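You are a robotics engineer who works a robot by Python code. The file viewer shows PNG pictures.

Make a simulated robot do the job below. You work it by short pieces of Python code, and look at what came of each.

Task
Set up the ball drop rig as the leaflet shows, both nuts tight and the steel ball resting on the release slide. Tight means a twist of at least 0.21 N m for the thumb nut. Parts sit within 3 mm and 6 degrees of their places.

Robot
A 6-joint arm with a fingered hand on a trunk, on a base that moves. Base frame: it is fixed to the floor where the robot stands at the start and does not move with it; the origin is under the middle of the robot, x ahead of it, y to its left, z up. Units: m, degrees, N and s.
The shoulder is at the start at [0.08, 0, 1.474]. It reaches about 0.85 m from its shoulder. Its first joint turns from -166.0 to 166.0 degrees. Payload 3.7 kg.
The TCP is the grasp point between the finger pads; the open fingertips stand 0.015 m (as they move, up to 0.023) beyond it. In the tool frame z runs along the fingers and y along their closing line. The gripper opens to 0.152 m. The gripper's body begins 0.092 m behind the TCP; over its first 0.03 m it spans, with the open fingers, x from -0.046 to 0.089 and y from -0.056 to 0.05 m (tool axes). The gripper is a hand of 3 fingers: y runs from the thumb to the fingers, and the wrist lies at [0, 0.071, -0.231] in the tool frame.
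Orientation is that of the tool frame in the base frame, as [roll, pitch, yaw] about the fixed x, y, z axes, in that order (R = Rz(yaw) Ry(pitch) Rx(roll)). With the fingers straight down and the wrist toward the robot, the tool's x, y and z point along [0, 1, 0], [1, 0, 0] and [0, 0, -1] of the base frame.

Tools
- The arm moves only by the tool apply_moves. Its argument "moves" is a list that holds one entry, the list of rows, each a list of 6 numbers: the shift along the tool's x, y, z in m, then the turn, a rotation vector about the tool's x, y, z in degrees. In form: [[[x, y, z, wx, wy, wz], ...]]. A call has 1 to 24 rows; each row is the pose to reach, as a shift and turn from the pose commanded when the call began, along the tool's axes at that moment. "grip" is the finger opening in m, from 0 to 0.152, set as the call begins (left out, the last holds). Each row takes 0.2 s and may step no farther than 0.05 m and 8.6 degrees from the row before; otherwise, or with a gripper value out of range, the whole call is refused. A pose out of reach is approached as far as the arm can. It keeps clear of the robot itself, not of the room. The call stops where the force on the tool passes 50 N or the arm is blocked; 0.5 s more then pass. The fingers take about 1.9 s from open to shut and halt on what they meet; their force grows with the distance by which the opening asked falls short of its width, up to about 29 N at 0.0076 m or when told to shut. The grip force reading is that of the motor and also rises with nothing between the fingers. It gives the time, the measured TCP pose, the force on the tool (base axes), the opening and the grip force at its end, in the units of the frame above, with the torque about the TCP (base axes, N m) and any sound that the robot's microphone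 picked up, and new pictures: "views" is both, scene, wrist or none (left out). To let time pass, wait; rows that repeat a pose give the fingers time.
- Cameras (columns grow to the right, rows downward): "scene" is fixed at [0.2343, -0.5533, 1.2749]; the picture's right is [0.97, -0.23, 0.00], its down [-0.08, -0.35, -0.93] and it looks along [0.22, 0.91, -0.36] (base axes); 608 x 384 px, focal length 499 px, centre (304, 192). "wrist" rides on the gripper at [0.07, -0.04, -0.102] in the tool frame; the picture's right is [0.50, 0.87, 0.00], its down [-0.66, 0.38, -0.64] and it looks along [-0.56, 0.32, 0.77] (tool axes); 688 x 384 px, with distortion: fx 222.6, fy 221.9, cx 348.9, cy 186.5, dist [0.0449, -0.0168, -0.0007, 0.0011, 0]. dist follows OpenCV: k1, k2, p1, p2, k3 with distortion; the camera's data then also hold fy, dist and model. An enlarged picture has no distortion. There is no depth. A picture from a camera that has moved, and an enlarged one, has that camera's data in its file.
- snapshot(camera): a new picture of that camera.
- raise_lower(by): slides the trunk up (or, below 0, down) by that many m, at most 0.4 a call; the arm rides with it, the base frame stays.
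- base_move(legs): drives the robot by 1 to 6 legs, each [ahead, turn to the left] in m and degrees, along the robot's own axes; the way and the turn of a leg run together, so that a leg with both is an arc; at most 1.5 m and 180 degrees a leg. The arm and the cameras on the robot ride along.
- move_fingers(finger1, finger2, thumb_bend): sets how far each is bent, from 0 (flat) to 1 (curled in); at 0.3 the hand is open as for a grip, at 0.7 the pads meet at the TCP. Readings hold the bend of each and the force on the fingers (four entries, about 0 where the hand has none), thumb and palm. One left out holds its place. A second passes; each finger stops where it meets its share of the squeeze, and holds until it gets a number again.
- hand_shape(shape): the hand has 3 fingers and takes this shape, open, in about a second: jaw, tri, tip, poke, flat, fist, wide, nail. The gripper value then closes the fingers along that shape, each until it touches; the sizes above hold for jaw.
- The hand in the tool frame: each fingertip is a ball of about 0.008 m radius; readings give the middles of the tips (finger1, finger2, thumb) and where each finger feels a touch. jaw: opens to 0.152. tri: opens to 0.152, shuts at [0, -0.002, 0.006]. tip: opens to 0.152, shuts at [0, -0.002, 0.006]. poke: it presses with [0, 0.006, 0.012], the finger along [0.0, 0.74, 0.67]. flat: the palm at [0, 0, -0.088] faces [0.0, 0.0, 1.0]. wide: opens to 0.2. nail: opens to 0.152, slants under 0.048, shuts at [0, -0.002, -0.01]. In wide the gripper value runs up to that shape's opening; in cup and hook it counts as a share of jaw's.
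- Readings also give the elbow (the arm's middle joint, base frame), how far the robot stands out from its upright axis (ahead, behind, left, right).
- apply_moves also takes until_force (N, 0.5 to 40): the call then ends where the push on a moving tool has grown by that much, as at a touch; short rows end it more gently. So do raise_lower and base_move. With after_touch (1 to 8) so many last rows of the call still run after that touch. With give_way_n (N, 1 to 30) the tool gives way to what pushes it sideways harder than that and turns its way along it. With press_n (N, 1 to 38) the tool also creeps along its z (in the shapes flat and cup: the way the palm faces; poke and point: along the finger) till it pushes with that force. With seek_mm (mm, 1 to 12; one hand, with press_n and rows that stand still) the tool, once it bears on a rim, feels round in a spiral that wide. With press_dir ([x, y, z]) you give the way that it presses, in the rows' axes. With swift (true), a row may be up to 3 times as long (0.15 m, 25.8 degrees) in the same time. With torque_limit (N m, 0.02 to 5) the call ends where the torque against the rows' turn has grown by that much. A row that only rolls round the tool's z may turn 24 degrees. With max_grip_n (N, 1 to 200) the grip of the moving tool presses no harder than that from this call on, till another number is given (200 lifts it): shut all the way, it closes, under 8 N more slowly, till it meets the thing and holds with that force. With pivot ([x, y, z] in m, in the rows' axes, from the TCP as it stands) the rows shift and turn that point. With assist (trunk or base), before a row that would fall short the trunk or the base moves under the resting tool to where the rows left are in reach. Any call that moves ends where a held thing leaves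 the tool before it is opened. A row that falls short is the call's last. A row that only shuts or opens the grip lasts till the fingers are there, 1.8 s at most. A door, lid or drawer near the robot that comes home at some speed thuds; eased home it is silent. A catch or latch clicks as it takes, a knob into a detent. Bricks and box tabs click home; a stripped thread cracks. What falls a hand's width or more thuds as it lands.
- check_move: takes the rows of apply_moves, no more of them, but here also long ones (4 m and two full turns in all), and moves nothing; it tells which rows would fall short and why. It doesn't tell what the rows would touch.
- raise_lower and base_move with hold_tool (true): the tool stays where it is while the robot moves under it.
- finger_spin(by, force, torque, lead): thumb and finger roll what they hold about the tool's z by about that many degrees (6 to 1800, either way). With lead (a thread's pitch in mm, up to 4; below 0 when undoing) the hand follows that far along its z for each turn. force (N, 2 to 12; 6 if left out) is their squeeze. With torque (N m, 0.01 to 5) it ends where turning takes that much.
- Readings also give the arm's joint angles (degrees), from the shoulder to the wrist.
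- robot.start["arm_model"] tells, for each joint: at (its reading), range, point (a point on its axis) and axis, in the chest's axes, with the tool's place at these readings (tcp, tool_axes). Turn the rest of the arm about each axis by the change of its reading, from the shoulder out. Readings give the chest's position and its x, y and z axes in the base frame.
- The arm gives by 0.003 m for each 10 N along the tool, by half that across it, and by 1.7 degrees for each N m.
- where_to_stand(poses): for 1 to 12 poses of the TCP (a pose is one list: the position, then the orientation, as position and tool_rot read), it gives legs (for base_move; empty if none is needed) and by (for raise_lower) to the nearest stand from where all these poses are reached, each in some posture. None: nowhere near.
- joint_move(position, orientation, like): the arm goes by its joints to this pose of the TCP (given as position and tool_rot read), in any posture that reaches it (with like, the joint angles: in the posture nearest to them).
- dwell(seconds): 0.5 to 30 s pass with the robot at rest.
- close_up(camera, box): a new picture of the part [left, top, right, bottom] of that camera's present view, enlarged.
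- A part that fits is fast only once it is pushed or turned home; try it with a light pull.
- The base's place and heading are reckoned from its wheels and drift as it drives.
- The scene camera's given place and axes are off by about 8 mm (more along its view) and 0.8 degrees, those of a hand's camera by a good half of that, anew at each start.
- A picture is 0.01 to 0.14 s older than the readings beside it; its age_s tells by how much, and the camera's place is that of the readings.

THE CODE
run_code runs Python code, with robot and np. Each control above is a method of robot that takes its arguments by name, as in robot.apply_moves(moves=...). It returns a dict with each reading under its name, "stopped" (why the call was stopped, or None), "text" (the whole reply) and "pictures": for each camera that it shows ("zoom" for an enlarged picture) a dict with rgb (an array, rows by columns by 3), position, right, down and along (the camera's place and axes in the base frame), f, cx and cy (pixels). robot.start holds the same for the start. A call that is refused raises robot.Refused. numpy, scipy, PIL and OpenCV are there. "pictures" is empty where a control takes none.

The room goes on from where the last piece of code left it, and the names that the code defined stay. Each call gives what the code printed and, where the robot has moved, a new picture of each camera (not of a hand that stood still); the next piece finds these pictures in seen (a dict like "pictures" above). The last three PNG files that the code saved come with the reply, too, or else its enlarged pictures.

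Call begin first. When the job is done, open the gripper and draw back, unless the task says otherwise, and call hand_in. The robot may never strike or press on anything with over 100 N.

Request:
begin()

```text
The code runs in /workdir/runs/start0.
time: 0.0
position: [0.0182, 0.4801, 1.0514]
tool_rot: [179.9, 0.0, 90.1]
wrist_force: [0.7, -0.2, -0.1]
wrist_torque: [0.01, -0.02, 0.02]
opening: 0.1519
grasp_force: 0.0
shape: jaw
bend: [0.3, 0.3, 0.3]
finger forces: [0.1, 0.0, 0.0, 0.0, 0.0, 0.1]
fingertips: [[0.0737, 0.0433, 0.0058], [-0.0734, 0.042, 0.0064], [-0.0006, -0.0837, 0.0062]]
joint angles: [-88.9, 34.9, 0.0, 77.5, 42.4, -107.6, 104.1]
elbow: [0.0821, 0.2256, 1.2161]
trunk travel left (down, up): [-0.834, 0.006]
robot x, y, heading: [-0.0018, 0.0031, -0.0]
stands out: [0.268, 0.268, 0.575, 0.304]
chest position: [-0.0002, 0.001, 1.4749]
chest axes: [[1.0, 0.0, 0.0], [0.0, 1.0, -0.0002], [0.0, 0.0002, 1.0]]
at 0 s; pictures: scene, wrist
```

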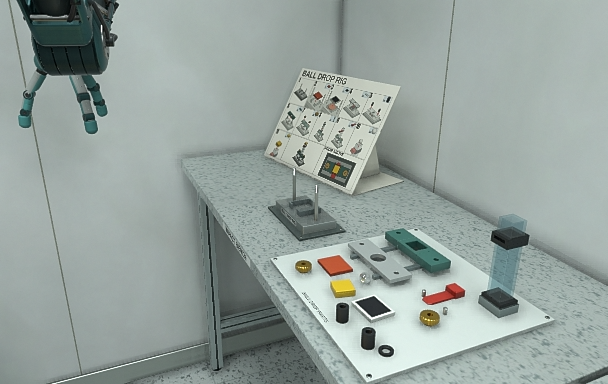

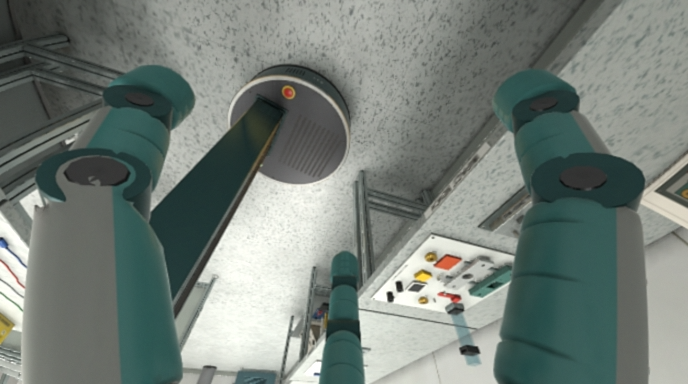

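```python
import numpy as np, cv2, time
from PIL import Image
print(robot.start.keys())
print(robot.start['arm_model'])
def save(p,name):
    Image.fromarray(p['rgb'] if isinstance(p,dict) else p).save(name)
r=robot.close_up(camera='scene',box=[255,60,410,200]); print(r['text']); z=r['pictures']['zoom']; print(z['rgb'].shape,{k:v for k,v in z.items() if k!='rgb'}); save(z,'a.png')
r=robot.close_up(camera='scene',box=[260,200,560,384]); save(r['pictures']['zoom'],'b.png')
r=robot.close_up(camera='scene',box=[255,160,375,250]); save(r['pictures']['zoom'],'c.png')
```

```text
dict_keys(['stopped', 'text', 'time', 'position', 'tool_rot', 'wrist_force', 'wrist_torque', 'opening', 'grasp_force', 'shape', 'bend', 'finger forces', 'fingertips', 'joint angles', 'elbow', 'trunk travel left (down, up)', 'robot x, y, heading', 'stands out', 'chest position', 'chest axes', 'pictures', 'arm_model'])
{'at': [-88.93, 34.86, 0.0, 77.55, 42.4, -107.64, 104.07], 'range': [[-164.0, 164.0], [-66.0, 124.0], [0.0, 0.0], [2.0, 147.0], [-164.0, 164.0], [-115.0, 55.0], [-172.0, 172.0]], 'point': [[0.0801, -0.0003, 0.0983], [0.08, -0.0002, 0.0001], [0.0811, 0.0583, -0.084], [0.0842, 0.2236, -0.2599], [0.0859, 0.3144, -0.2604], [0.089, 0.4788, -0.1926], [0.044, 0.4789, -0.2462]], 'axis': [[0.0, 0.0002, -1.0], [0.9998, -0.0186, 0.0], [0.0, 0.0, 0.0], [0.9998, -0.0186, 0.0], [0.0172, 0.9243, 0.3813], [0.7431, 0.2433, -0.6234], [-0.6427, 0.0001, -0.7661]], 'slides': [False, False, False, False, False, False, False], 'tcp': [0.0183, 0.4789, -0.4231], 'tool_axes': [[-0.0001, 1.0, 0.0002], [1.0, 0.0001, 0.0001], [0.0001, 0.0002, -1.0]]}
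2.74 times; it has an f, cx and cy of its own
(384, 608, 3) {'position': array([ 0.2343, -0.5533,  1.2749]), 'right': array([ 0.9724, -0.2333,  0.    ]), 'down': array([-0.0846, -0.3525, -0.932 ]), 'along': array([ 0.2174,  0.9063, -0.3625]), 'f': 1368.2, 'cx': 225.8, 'cy': 362.1, 'age_s': 0.063}
at 0 s; pictures: a.png, b.png, c.png
```

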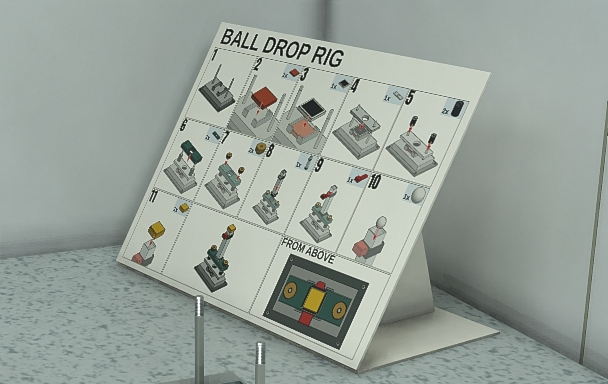

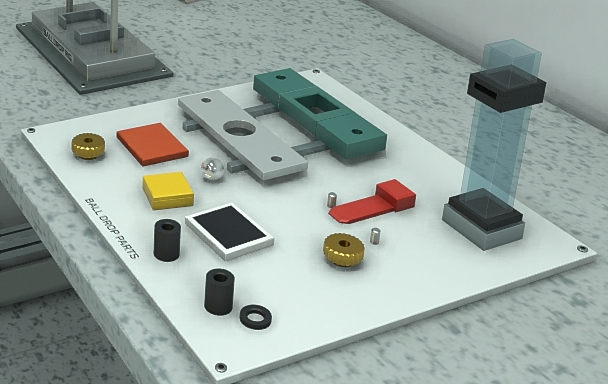

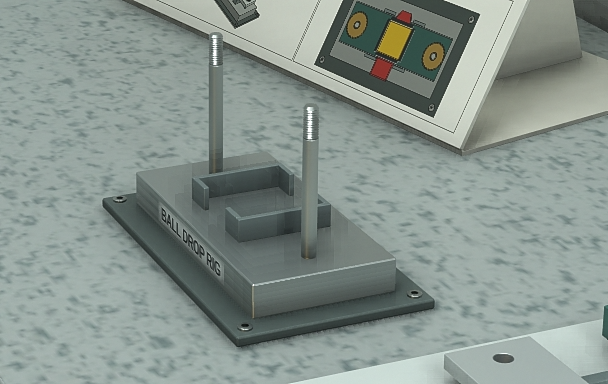

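```python
def zoom(cam,box,name=None,up=1):
    r=robot.close_up(camera=cam,box=[int(b) for b in box]); z=r['pictures']['zoom']
    if name:
        im=Image.fromarray(z['rgb'])
        if up!=1: im=im.resize((int(im.width*up),int(im.height*up)),Image.LANCZOS)
        im.save(name)
    return z
zoom('scene',[280,72,360,122],'a.png',2)
zoom('scene',[325,85,405,135],'b.png',2)
zoom('scene',[268,103,348,153],'c.png',2)
```

```text
at 0 s; pictures: a.png, b.png, c.png
```

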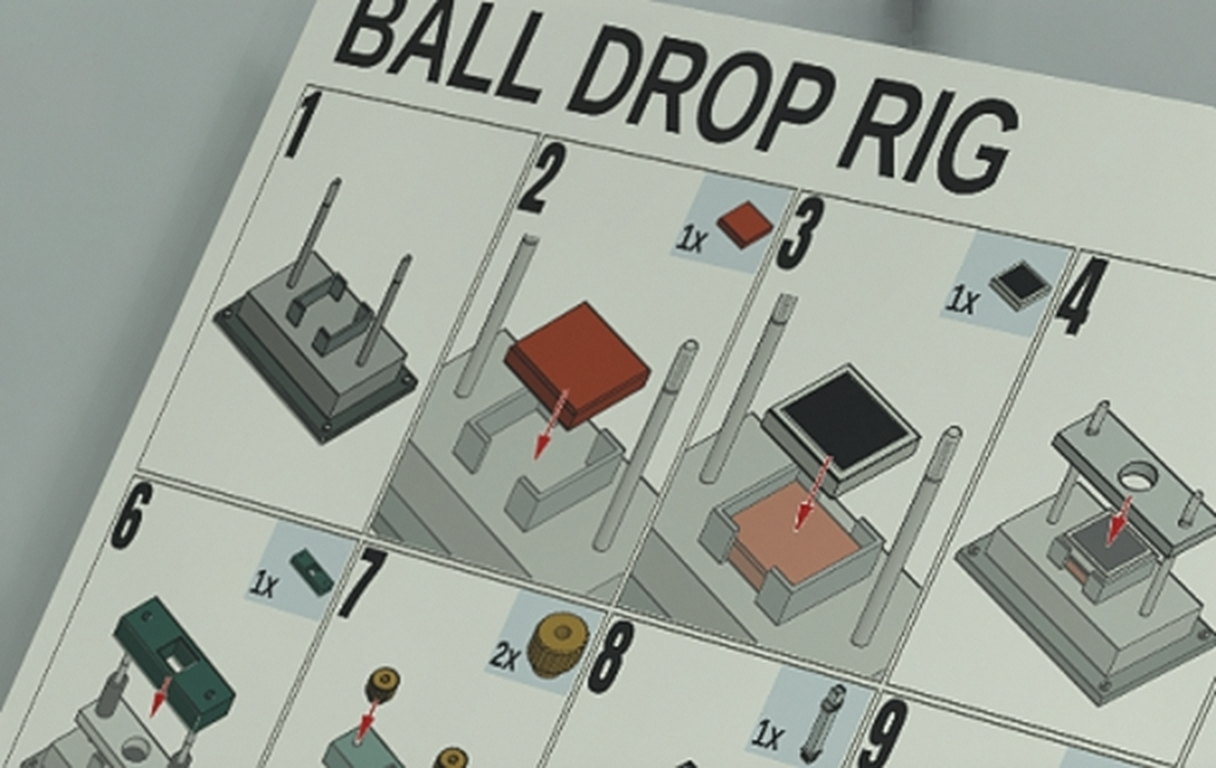

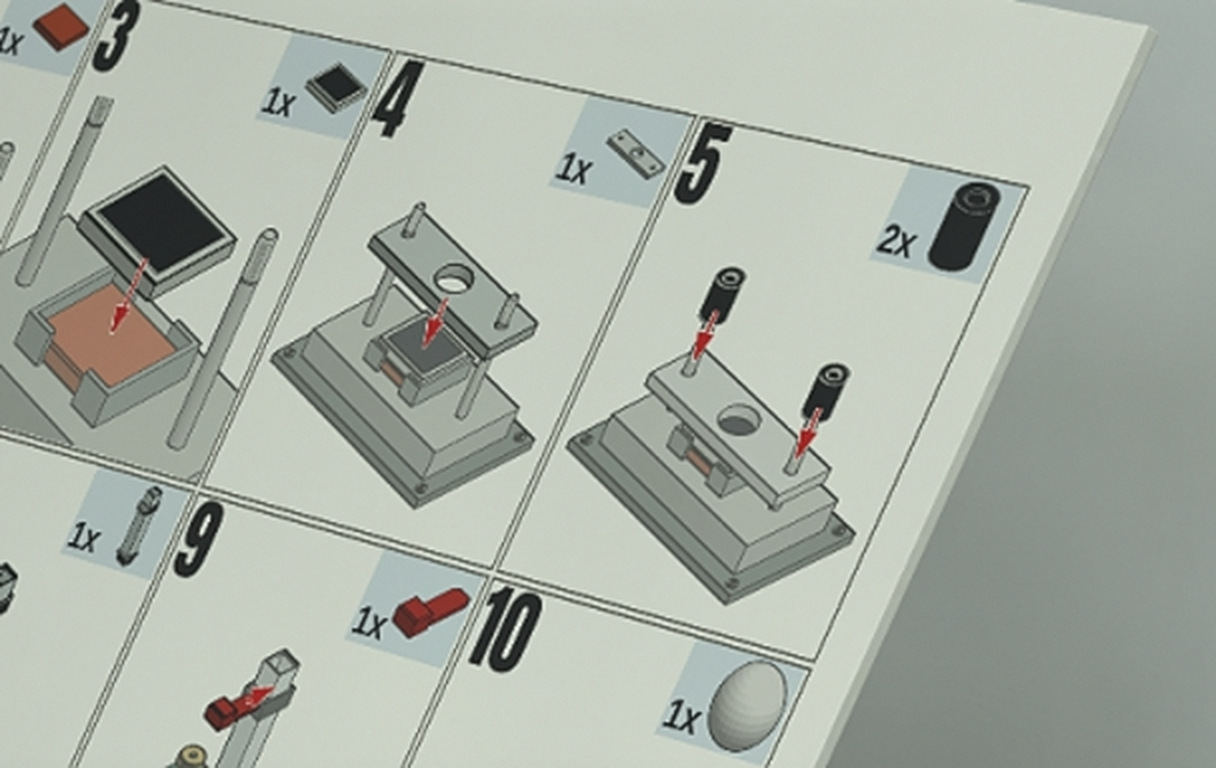

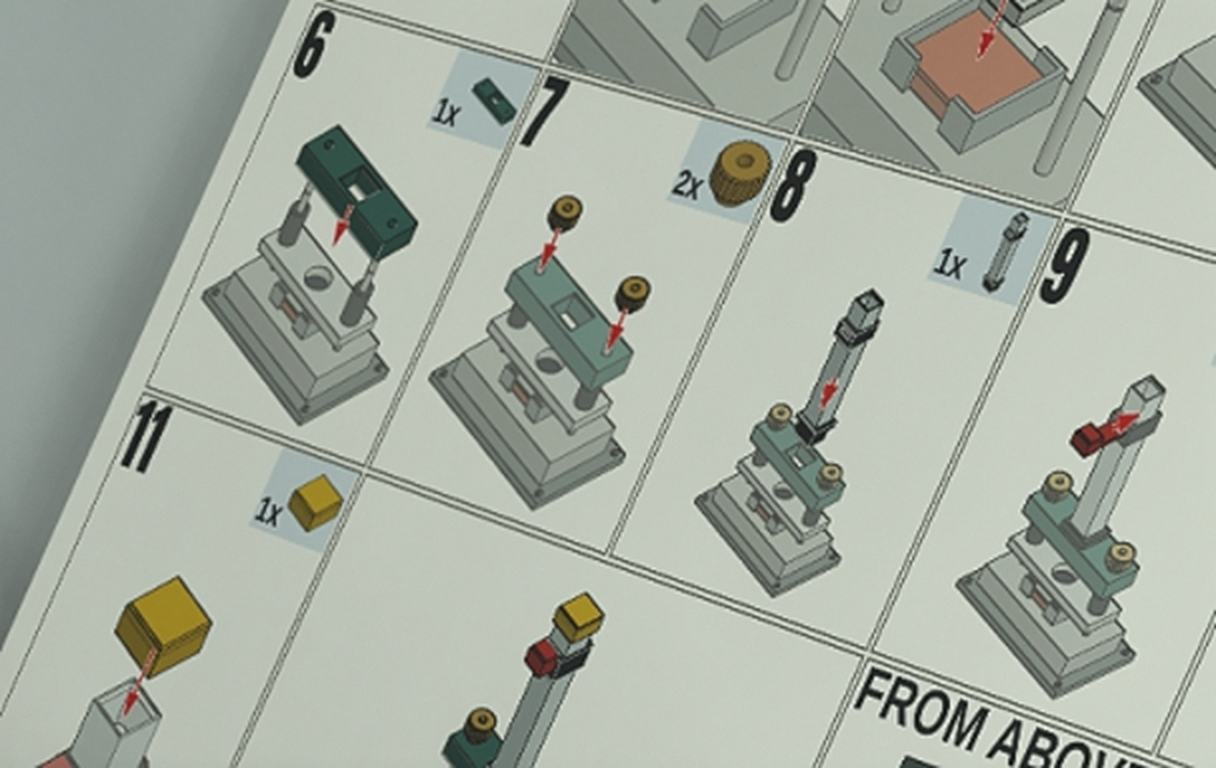

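```python
zoom('scene',[310,112,390,162],'a.png',2)
zoom('scene',[258,130,338,180],'b.png',2)
zoom('scene',[300,142,380,192],'c.png',2)
```

```text
at 0 s; pictures: a.png, b.png, c.png
```

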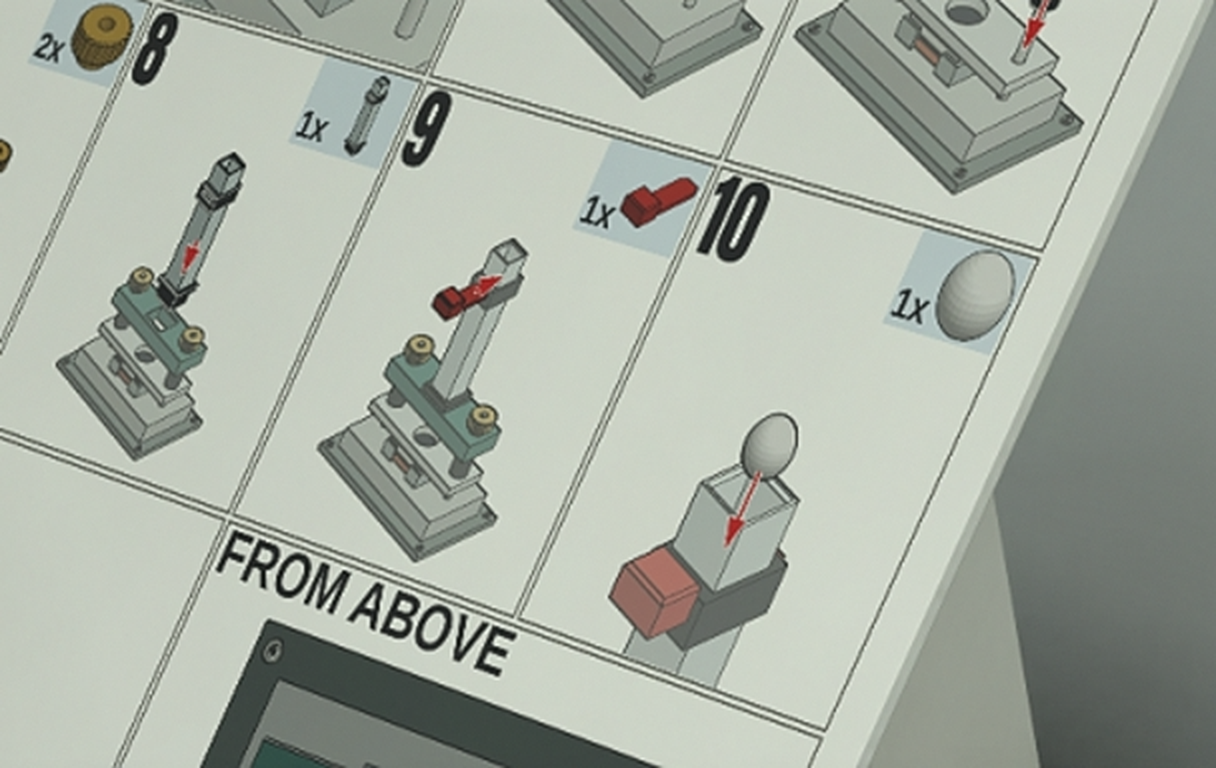

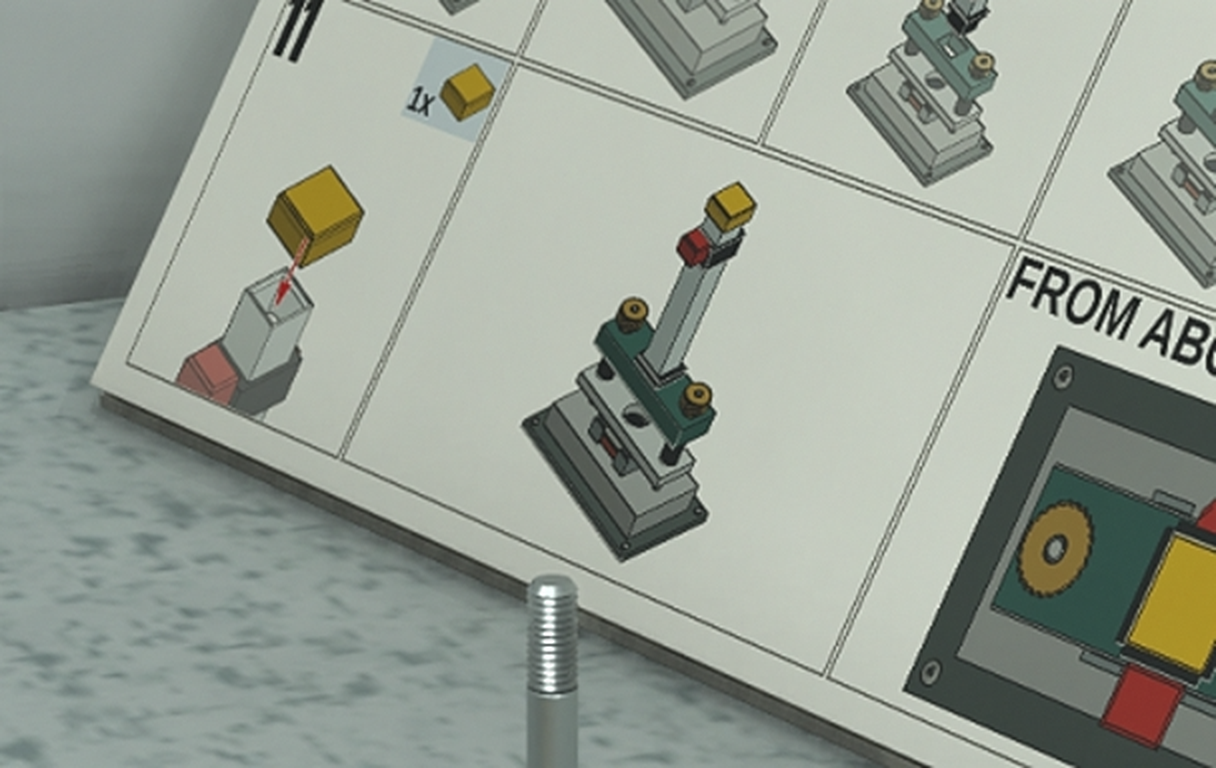

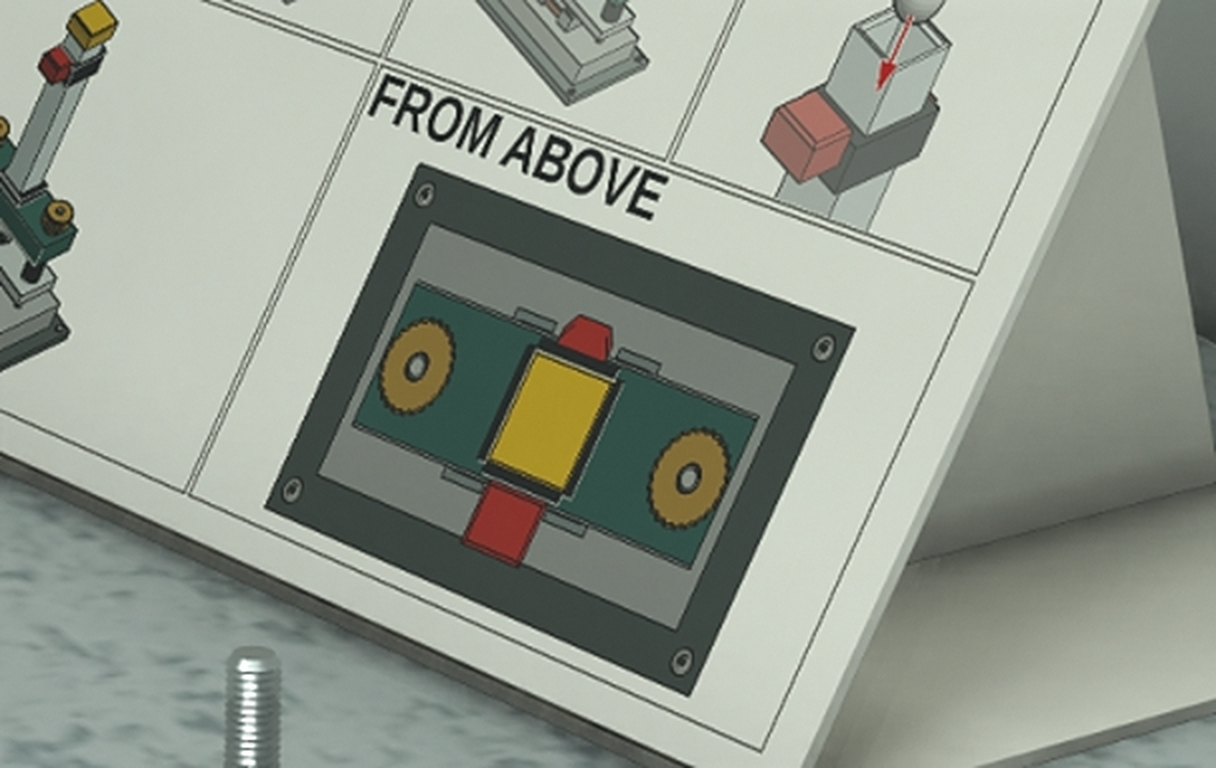

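```python
zoom('scene',[285,240,385,303],'a.png',2)
zoom('scene',[345,222,455,292],'b.png',2)
zoom('scene',[400,270,500,333],'c.png',2)
```

```text
at 0 s; pictures: a.png, b.png, c.png
```

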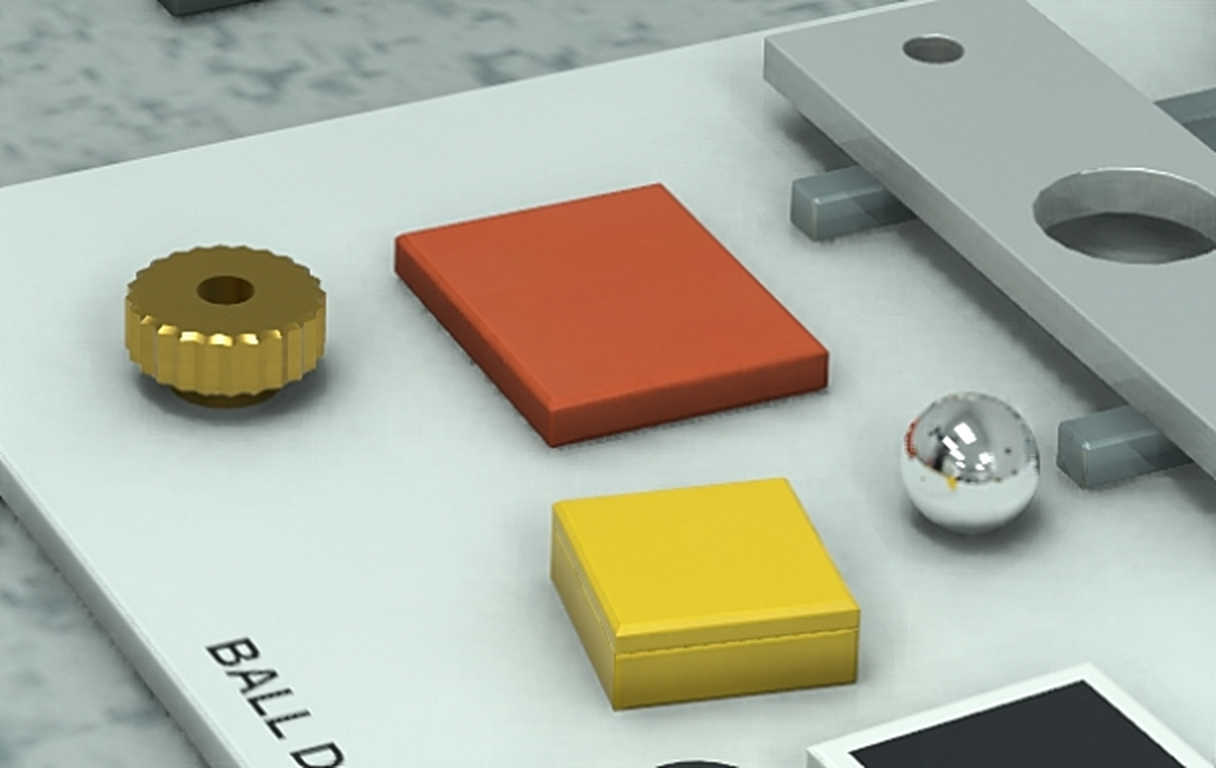

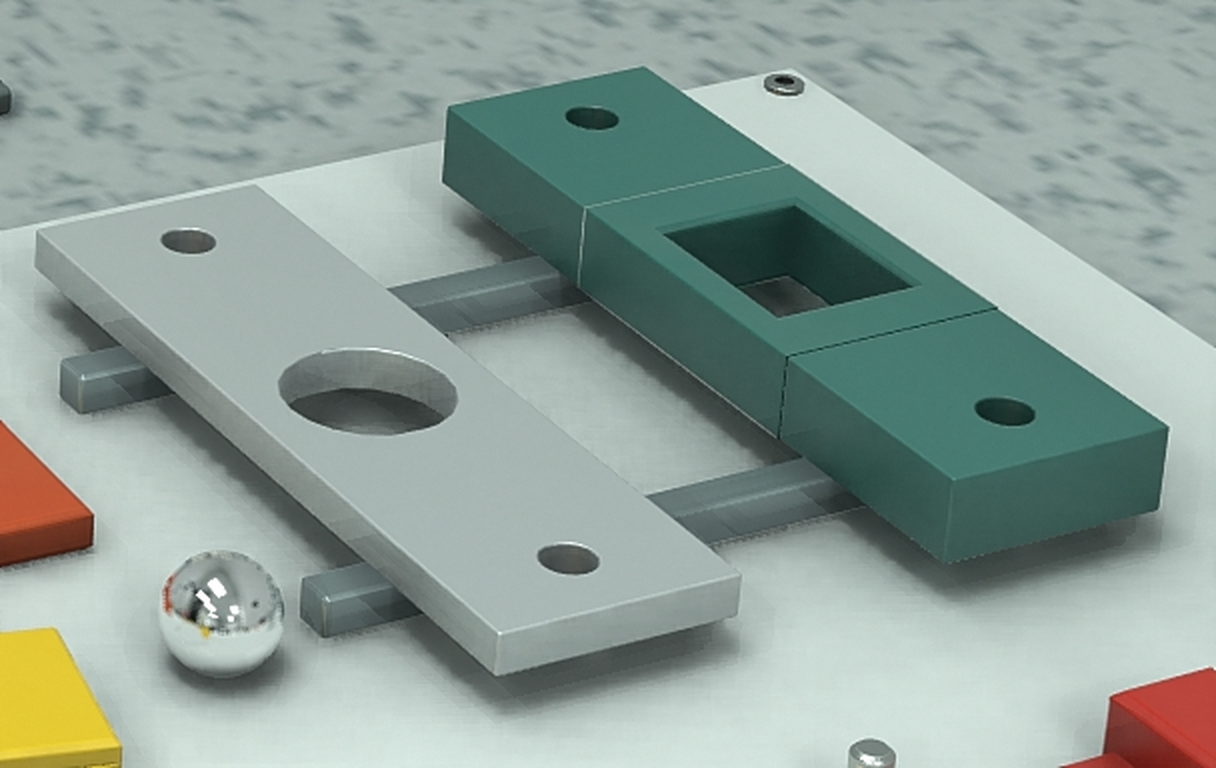

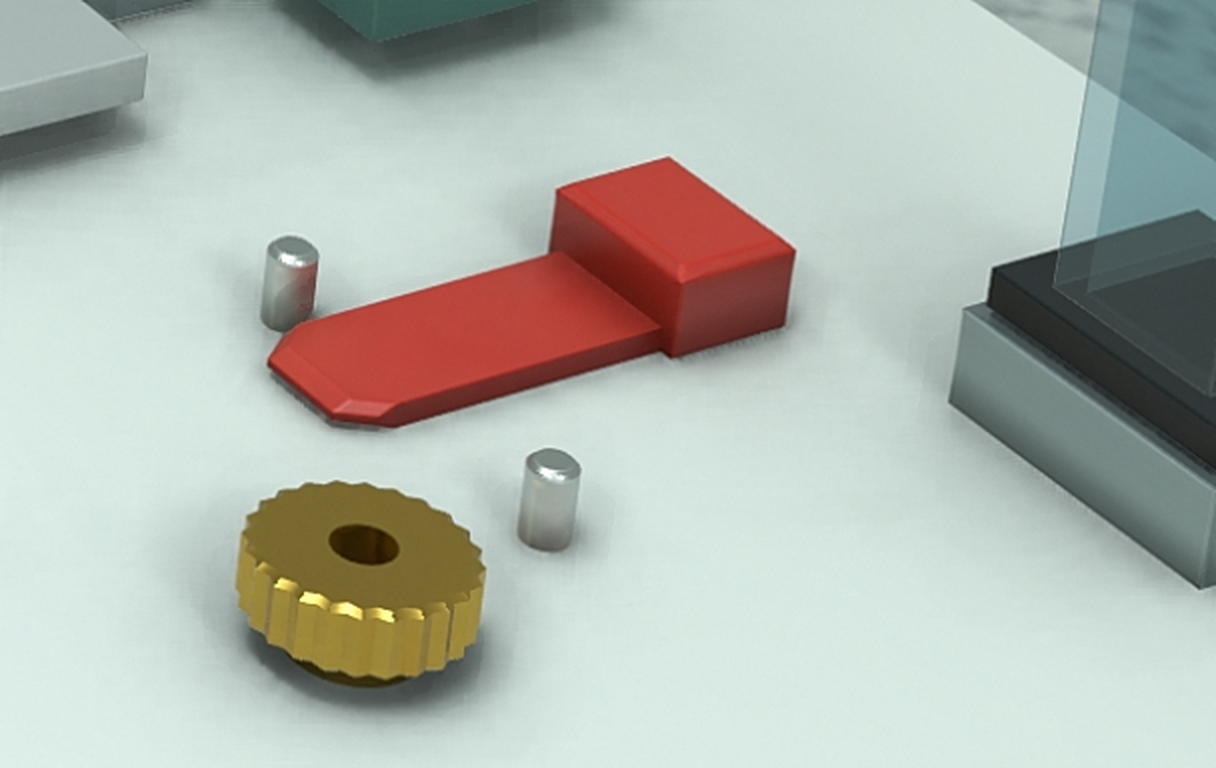

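```python
zoom('scene',[320,290,430,362],'a.png',2)
zoom('scene',[465,205,555,262],'b.png',2)
zoom('scene',[455,268,545,325],'c.png',2)
```

```text
at 0 s; pictures: a.png, b.png, c.png
```

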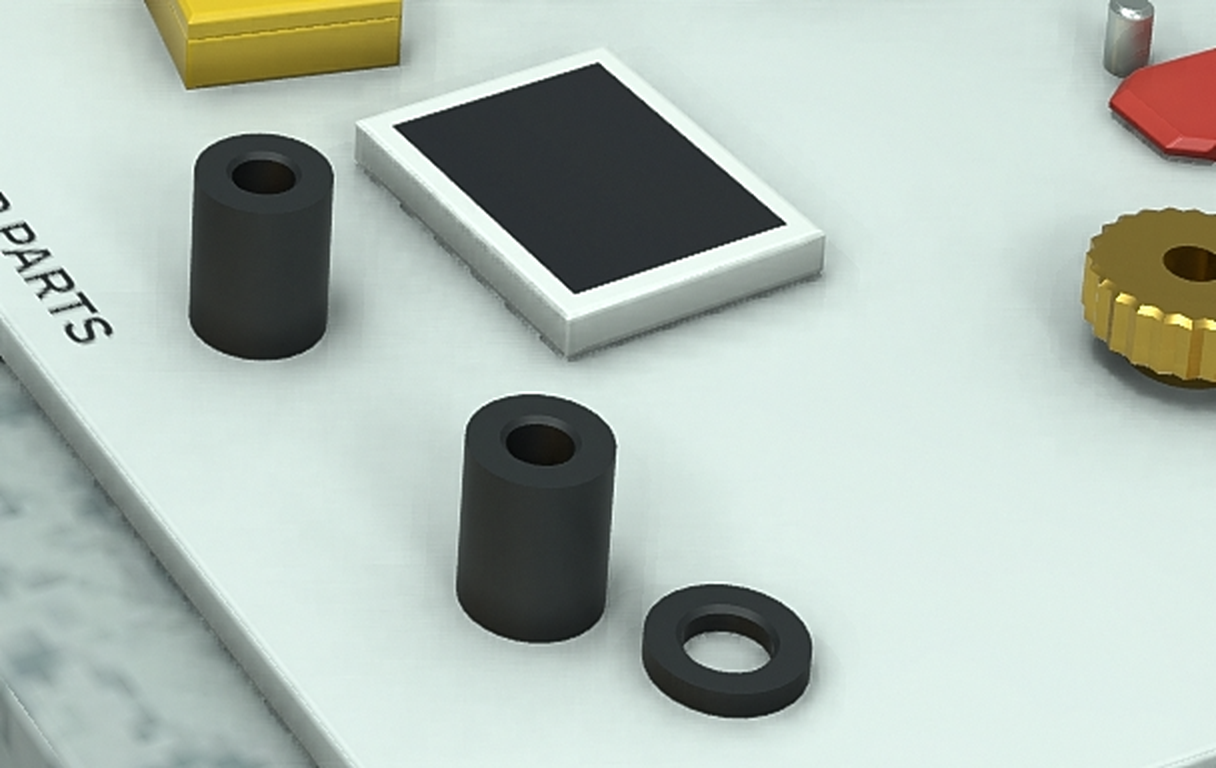

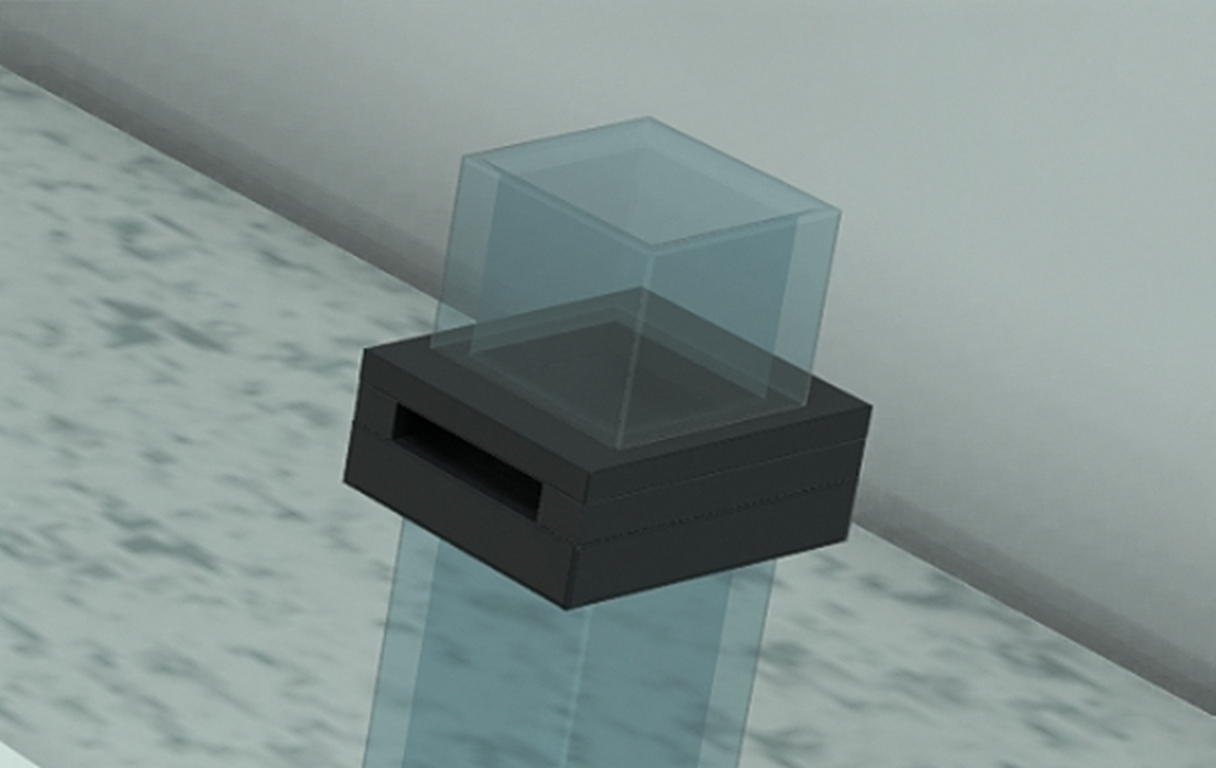

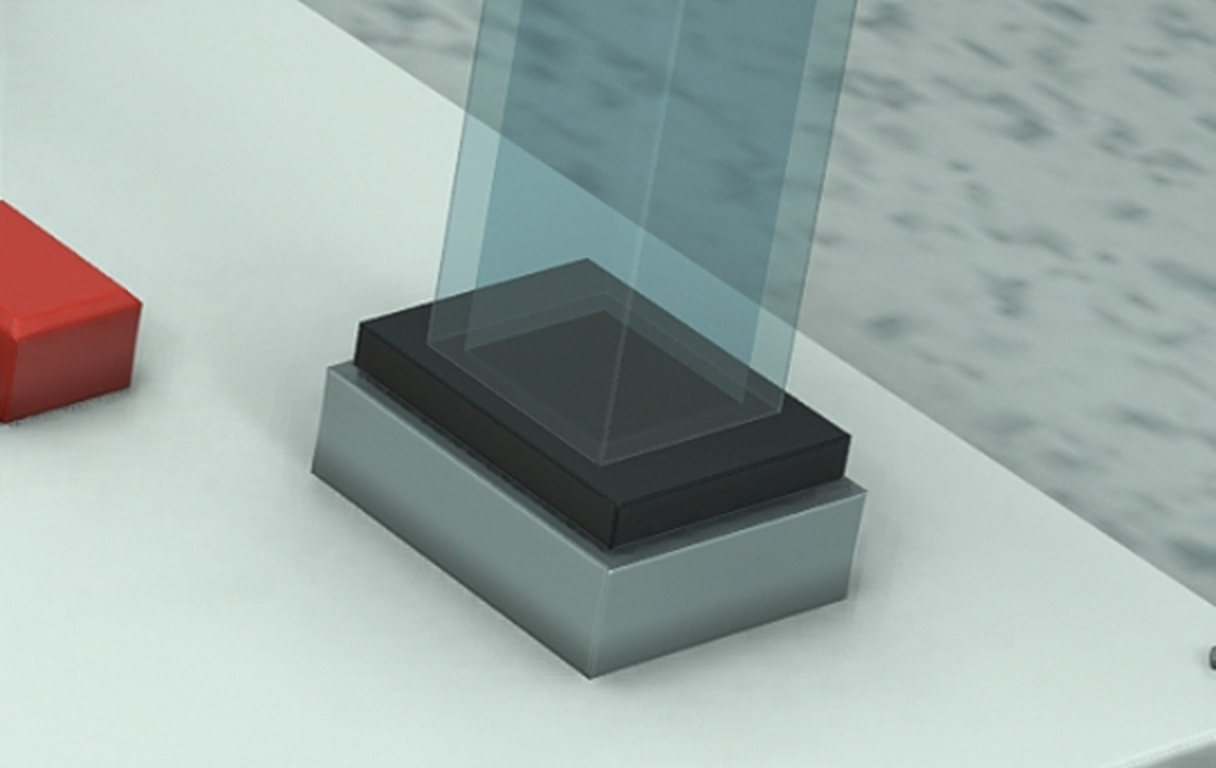

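```python
from scipy.spatial.transform import Rotation as Rot
from scipy.optimize import least_squares
np.set_printoptions(precision=4,suppress=True,linewidth=160)
S0=robot.start['pictures']['scene']; W0=robot.start['pictures']['wrist']
print({k:v for k,v in W0.items() if k!='rgb'})
def ray(p,u,v):
    if 'dist' in p and p['dist'] is not None:
        K=np.array([[p['f'],0,p['cx']],[0,p.get('fy',p['f']),p['cy']],[0,0,1.]])
        x,y=cv2.undistortPoints(np.array([[[u,v]]],float),K,np.array(p['dist'],float))[0,0]
    else:
        x=(u-p['cx'])/p['f']; y=(v-p['cy'])/p.get('fy',p['f'])
    d=np.array(p['along'])+x*np.array(p['right'])+y*np.array(p['down'])
    return np.array(p['position'],float),d/np.linalg.norm(d)
def tri(rays):
    A=np.zeros((3,3));b=np.zeros(3)
    for o,d in rays:
        M=np.eye(3)-np.outer(d,d);A+=M;b+=M@o
    X=np.linalg.solve(A,b)
    return X,[np.linalg.norm(np.cross(X-o,d)) for o,d in rays]
def onz(p,u,v,z):
    o,d=ray(p,u,v); return o+d*(z-o[2])/d[2]
print(tri([ray(S0,335,264),ray(W0,448,262)]))
print(tri([ray(S0,343,286),ray(W0,423,276)]))
print(tri([ray(S0,303,265),ray(W0,431,257)]))
z=zoom('wrist',[360,215,540,375],'a.png',2); print({k:v for k,v in z.items() if k!='rgb'},z['rgb'].shape)
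```

```text
{'position': array([-0.0217,  0.5479,  1.1556]), 'right': array([0.8659, 0.5003, 0.0015]), 'down': array([ 0.3818, -0.6627,  0.6442]), 'along': array([ 0.3233, -0.5572, -0.7649]), 'f': 222.6, 'cx': 348.9, 'cy': 186.5, 'fy': 221.9, 'dist': array([ 0.0449, -0.0168, -0.0007,  0.0011,  0.    ]), 'model': 'radial', 'age_s': 0.04}
(array([0.4768, 0.2108, 0.8251]), [np.float64(0.002077733417678819), np.float64(0.0020777334176788702)])
(array([0.4646, 0.127 , 0.8302]), [np.float64(0.0009426628346657134), np.float64(0.0009426628346658107)])
(array([0.4164, 0.2106, 0.8302]), [np.float64(0.0011744361131872285), np.float64(0.00117443611318762)])
{'position': array([-0.0217,  0.5479,  1.1556]), 'right': array([0.8659, 0.5003, 0.0015]), 'down': array([ 0.3818, -0.6627,  0.6442]), 'along': array([ 0.3233, -0.5572, -0.7649]), 'f': 541.4, 'cx': 104.5, 'cy': -68.3, 'age_s': 0.04} (382, 688, 3)
at 0 s; pictures: a.png
```

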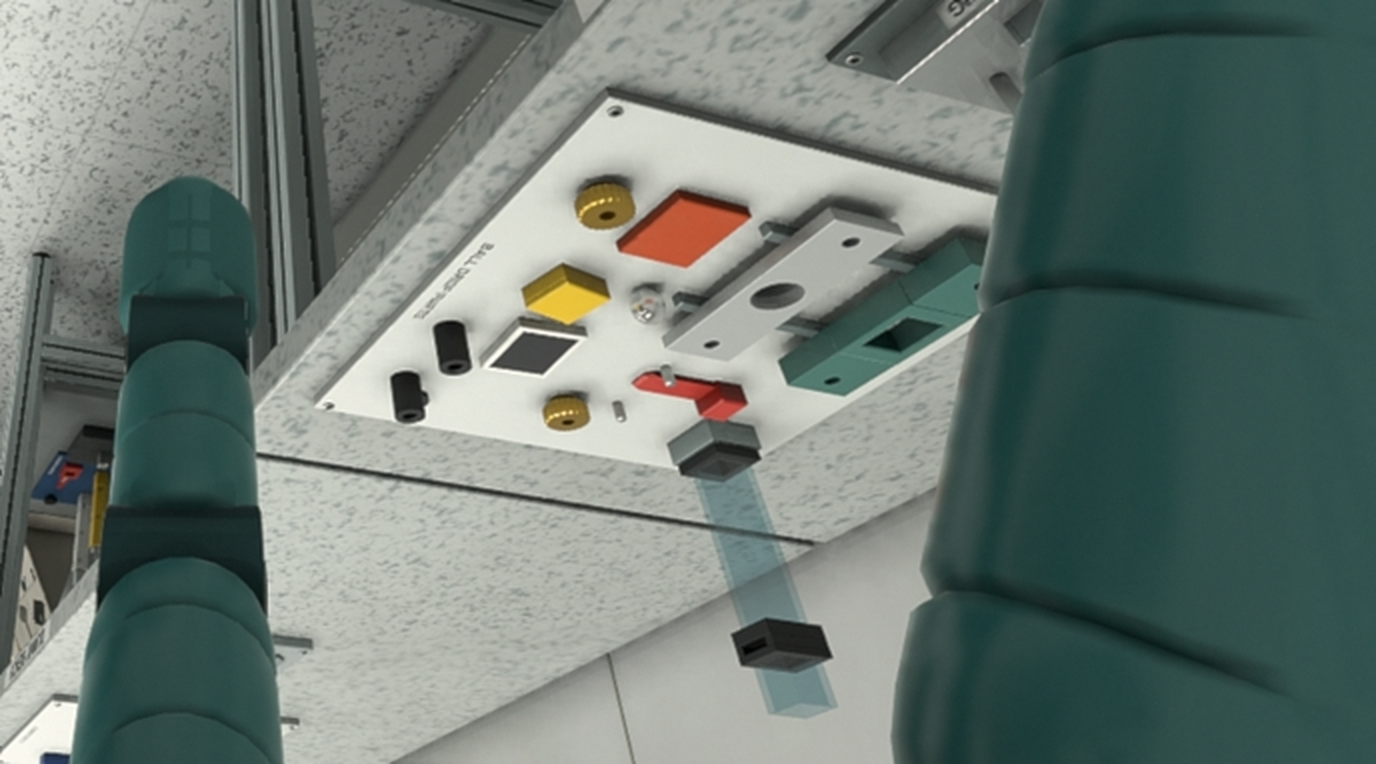

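```python
pts={'mat_nl':(271,258,.82),'mat_fl':(419,228,.82),'mat_nr':(366,383,.82),'mat_fr':(555,320,.82),
'rig_nl':(268,207,.82),'rig_nr':(299,240,.82),'rig_fr':(346,231,.82),'nutA':(303,264,.834),'pad':(335,264,.826),'cap':(343,286,.832),'ball':(365,278,.83),
'sample':(373,306,.826),'spA':(343,306,.85),'spB':(368,330,.85),'washer':(386,349,.824),'nutB':(430,314,.834),'slide':(455,288,.832),'tubefoot':(498,296,.84),
'plate':(378,257,.836),'bridge':(417,246,.842),'leaf_l':(265,155,.816),'leaf_r':(352,196,.816),'leaf_back':(403,181,.816),'table_fl':(181,158,.816),'table_e':(328,384,.816)}
for k,(u,v,z) in pts.items(): print(k,onz(S0,u,v,z))
print(robot.where_to_stand(poses=[[0.46,0.40,0.86,180,0,90],[0.46,0.40,1.1,180,0,90],[0.45,0,0.83,180,0,90],[0.65,0.0,0.95,180,0,90]])['text'])
```

```text
mat_nl [0.3671 0.2661 0.82  ]
mat_fl [0.6953 0.3221 0.82  ]
mat_nr [ 0.4277 -0.0839  0.82  ]
mat_fr [ 0.7522 -0.0252  0.82  ]
rig_nl [0.4028 0.5097 0.82  ]
rig_nr [0.435  0.3267 0.82  ]
rig_fr [0.5401 0.3443 0.82  ]
nutA [0.4146 0.2059 0.834 ]
pad [0.4742 0.2062 0.826 ]
cap [0.4627 0.1229 0.832 ]
ball [0.5079 0.1414 0.83  ]
sample [0.4937 0.0656 0.826 ]
spA [0.4367 0.0429 0.85  ]
spB [ 0.4526 -0.0198  0.85  ]
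washer [ 0.4754 -0.0329  0.824 ]
nutB [0.5646 0.0151 0.834 ]
slide [0.6393 0.0743 0.832 ]
tubefoot [0.6857 0.0263 0.84  ]
plate [0.5523 0.1956 0.836 ]
bridge [0.6346 0.2083 0.842 ]
leaf_l [0.4653 0.9338 0.816 ]
leaf_r [0.6192 0.5395 0.816 ]
leaf_back [0.7876 0.6113 0.816 ]
table_fl [0.2088 0.963  0.816 ]
table_e [ 0.3817 -0.0701  0.816 ]
legs: None
by: None
at 0 s; pictures: scene, wrist
```

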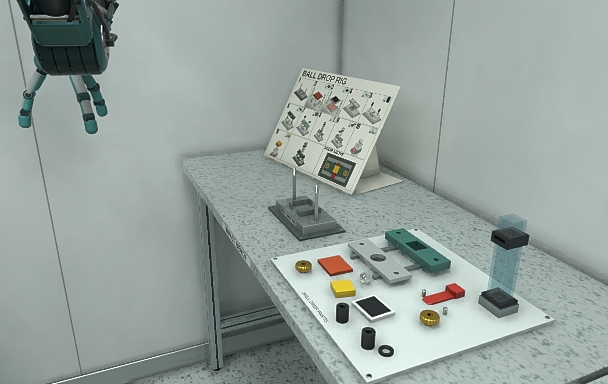

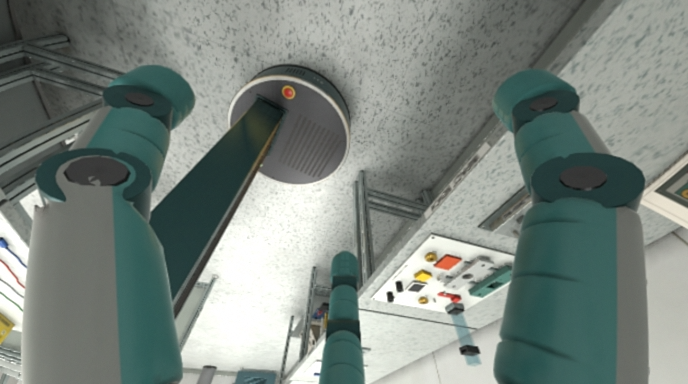

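```python
AM=robot.start['arm_model']
AT=np.array(AM['at']);RG=np.array(AM['range']);PT=np.array(AM['point']);AX=np.array(AM['axis'])
TCP0=np.array(AM['tcp']);R0=np.array(AM['tool_axes']).T
JI=[0,1,3,4,5,6]
def fk(q,pts=False):
    R=np.eye(3);t=np.zeros(3);P=[]
    for i in range(7):
        P.append(R@PT[i]+t)
        if i==2: continue
        Ri=Rot.from_rotvec(AX[i]/np.linalg.norm(AX[i])*np.radians(q[i]-AT[i])).as_matrix()
        t=t+R@(PT[i]-Ri@PT[i]);R=R@Ri
    if pts: return R@TCP0+t,R@R0,np.array(P)
    return R@TCP0+t,R@R0
def RR(rpy): return Rot.from_euler('xyz',rpy,degrees=True).as_matrix()
def EU(R): return Rot.from_matrix(R).as_euler('xyz',degrees=True)
def ik(p,R,chest,q0):
    pc=np.array(p)-np.array(chest)
    def f(x):
        q=np.zeros(7);q[JI]=x;a,B=fk(q)
        return np.r_[(a-pc),0.2*Rot.from_matrix(B@R.T).as_rotvec()]
    x0=np.clip(np.array(q0)[JI],RG[JI,0]+.01,RG[JI,1]-.01)
    s=least_squares(f,x0,bounds=(RG[JI,0],RG[JI,1]),x_scale=30,max_nfev=60)
    q=np.zeros(7);q[JI]=s.x
    return q,np.linalg.norm(s.fun)
def allik(p,R,chest,n=14):
    sols=[];rng=np.random.default_rng(0)
    for k in range(n):
        q0=rng.uniform(RG[:,0]*.8,RG[:,1]*.8+1e-6); q0[0]=-np.degrees(np.arctan2(p[1]-chest[1],p[0]-chest[0]-.08)); q0[1]=40;q0[3]=70
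        q,e=ik(p,R,chest,q0)
        if e<1e-3 and not any(np.abs(q-s).max()<2 for s in sols): sols.append(q)
    return sols
t0=time.time()
for ch in (1.475,1.3):
  for yaw in range(-170,190,45):
    print(ch,yaw,[np.round(s).astype(int).tolist() for s in allik([0.5,0.15,0.84],RR([180,0,yaw]),[0,0,ch],8)])
print(time.time()-t0)
```

```text
1.475 -170 []
1.475 -125 [[-28, 23, 0, 51, -41, -61, -101]]
1.475 -80 [[-21, 16, 0, 63, -12, -40, -162]]
1.475 -35 [[-14, 19, 0, 58, -146, 50, -57], [-14, 19, 0, 58, 34, -50, 123]]
1.475 10 [[-11, 33, 0, 34, 43, -72, 75]]
1.475 55 []
1.475 100 []
1.475 145 []
1.3 -170 []
1.3 -125 [[-28, 21, 0, 93, -35, -93, -126]]
1.3 -80 [[-21, 16, 0, 101, -8, -78, -170]]
1.3 -35 [[-14, 18, 0, 98, 25, -84, 143]]
1.3 10 [[-11, 26, 0, 85, 42, -106, 104]]
1.3 55 []
1.3 100 []
1.3 145 []
12.395978212356567
at 0 s; pictures: none, as the robot has not moved
```

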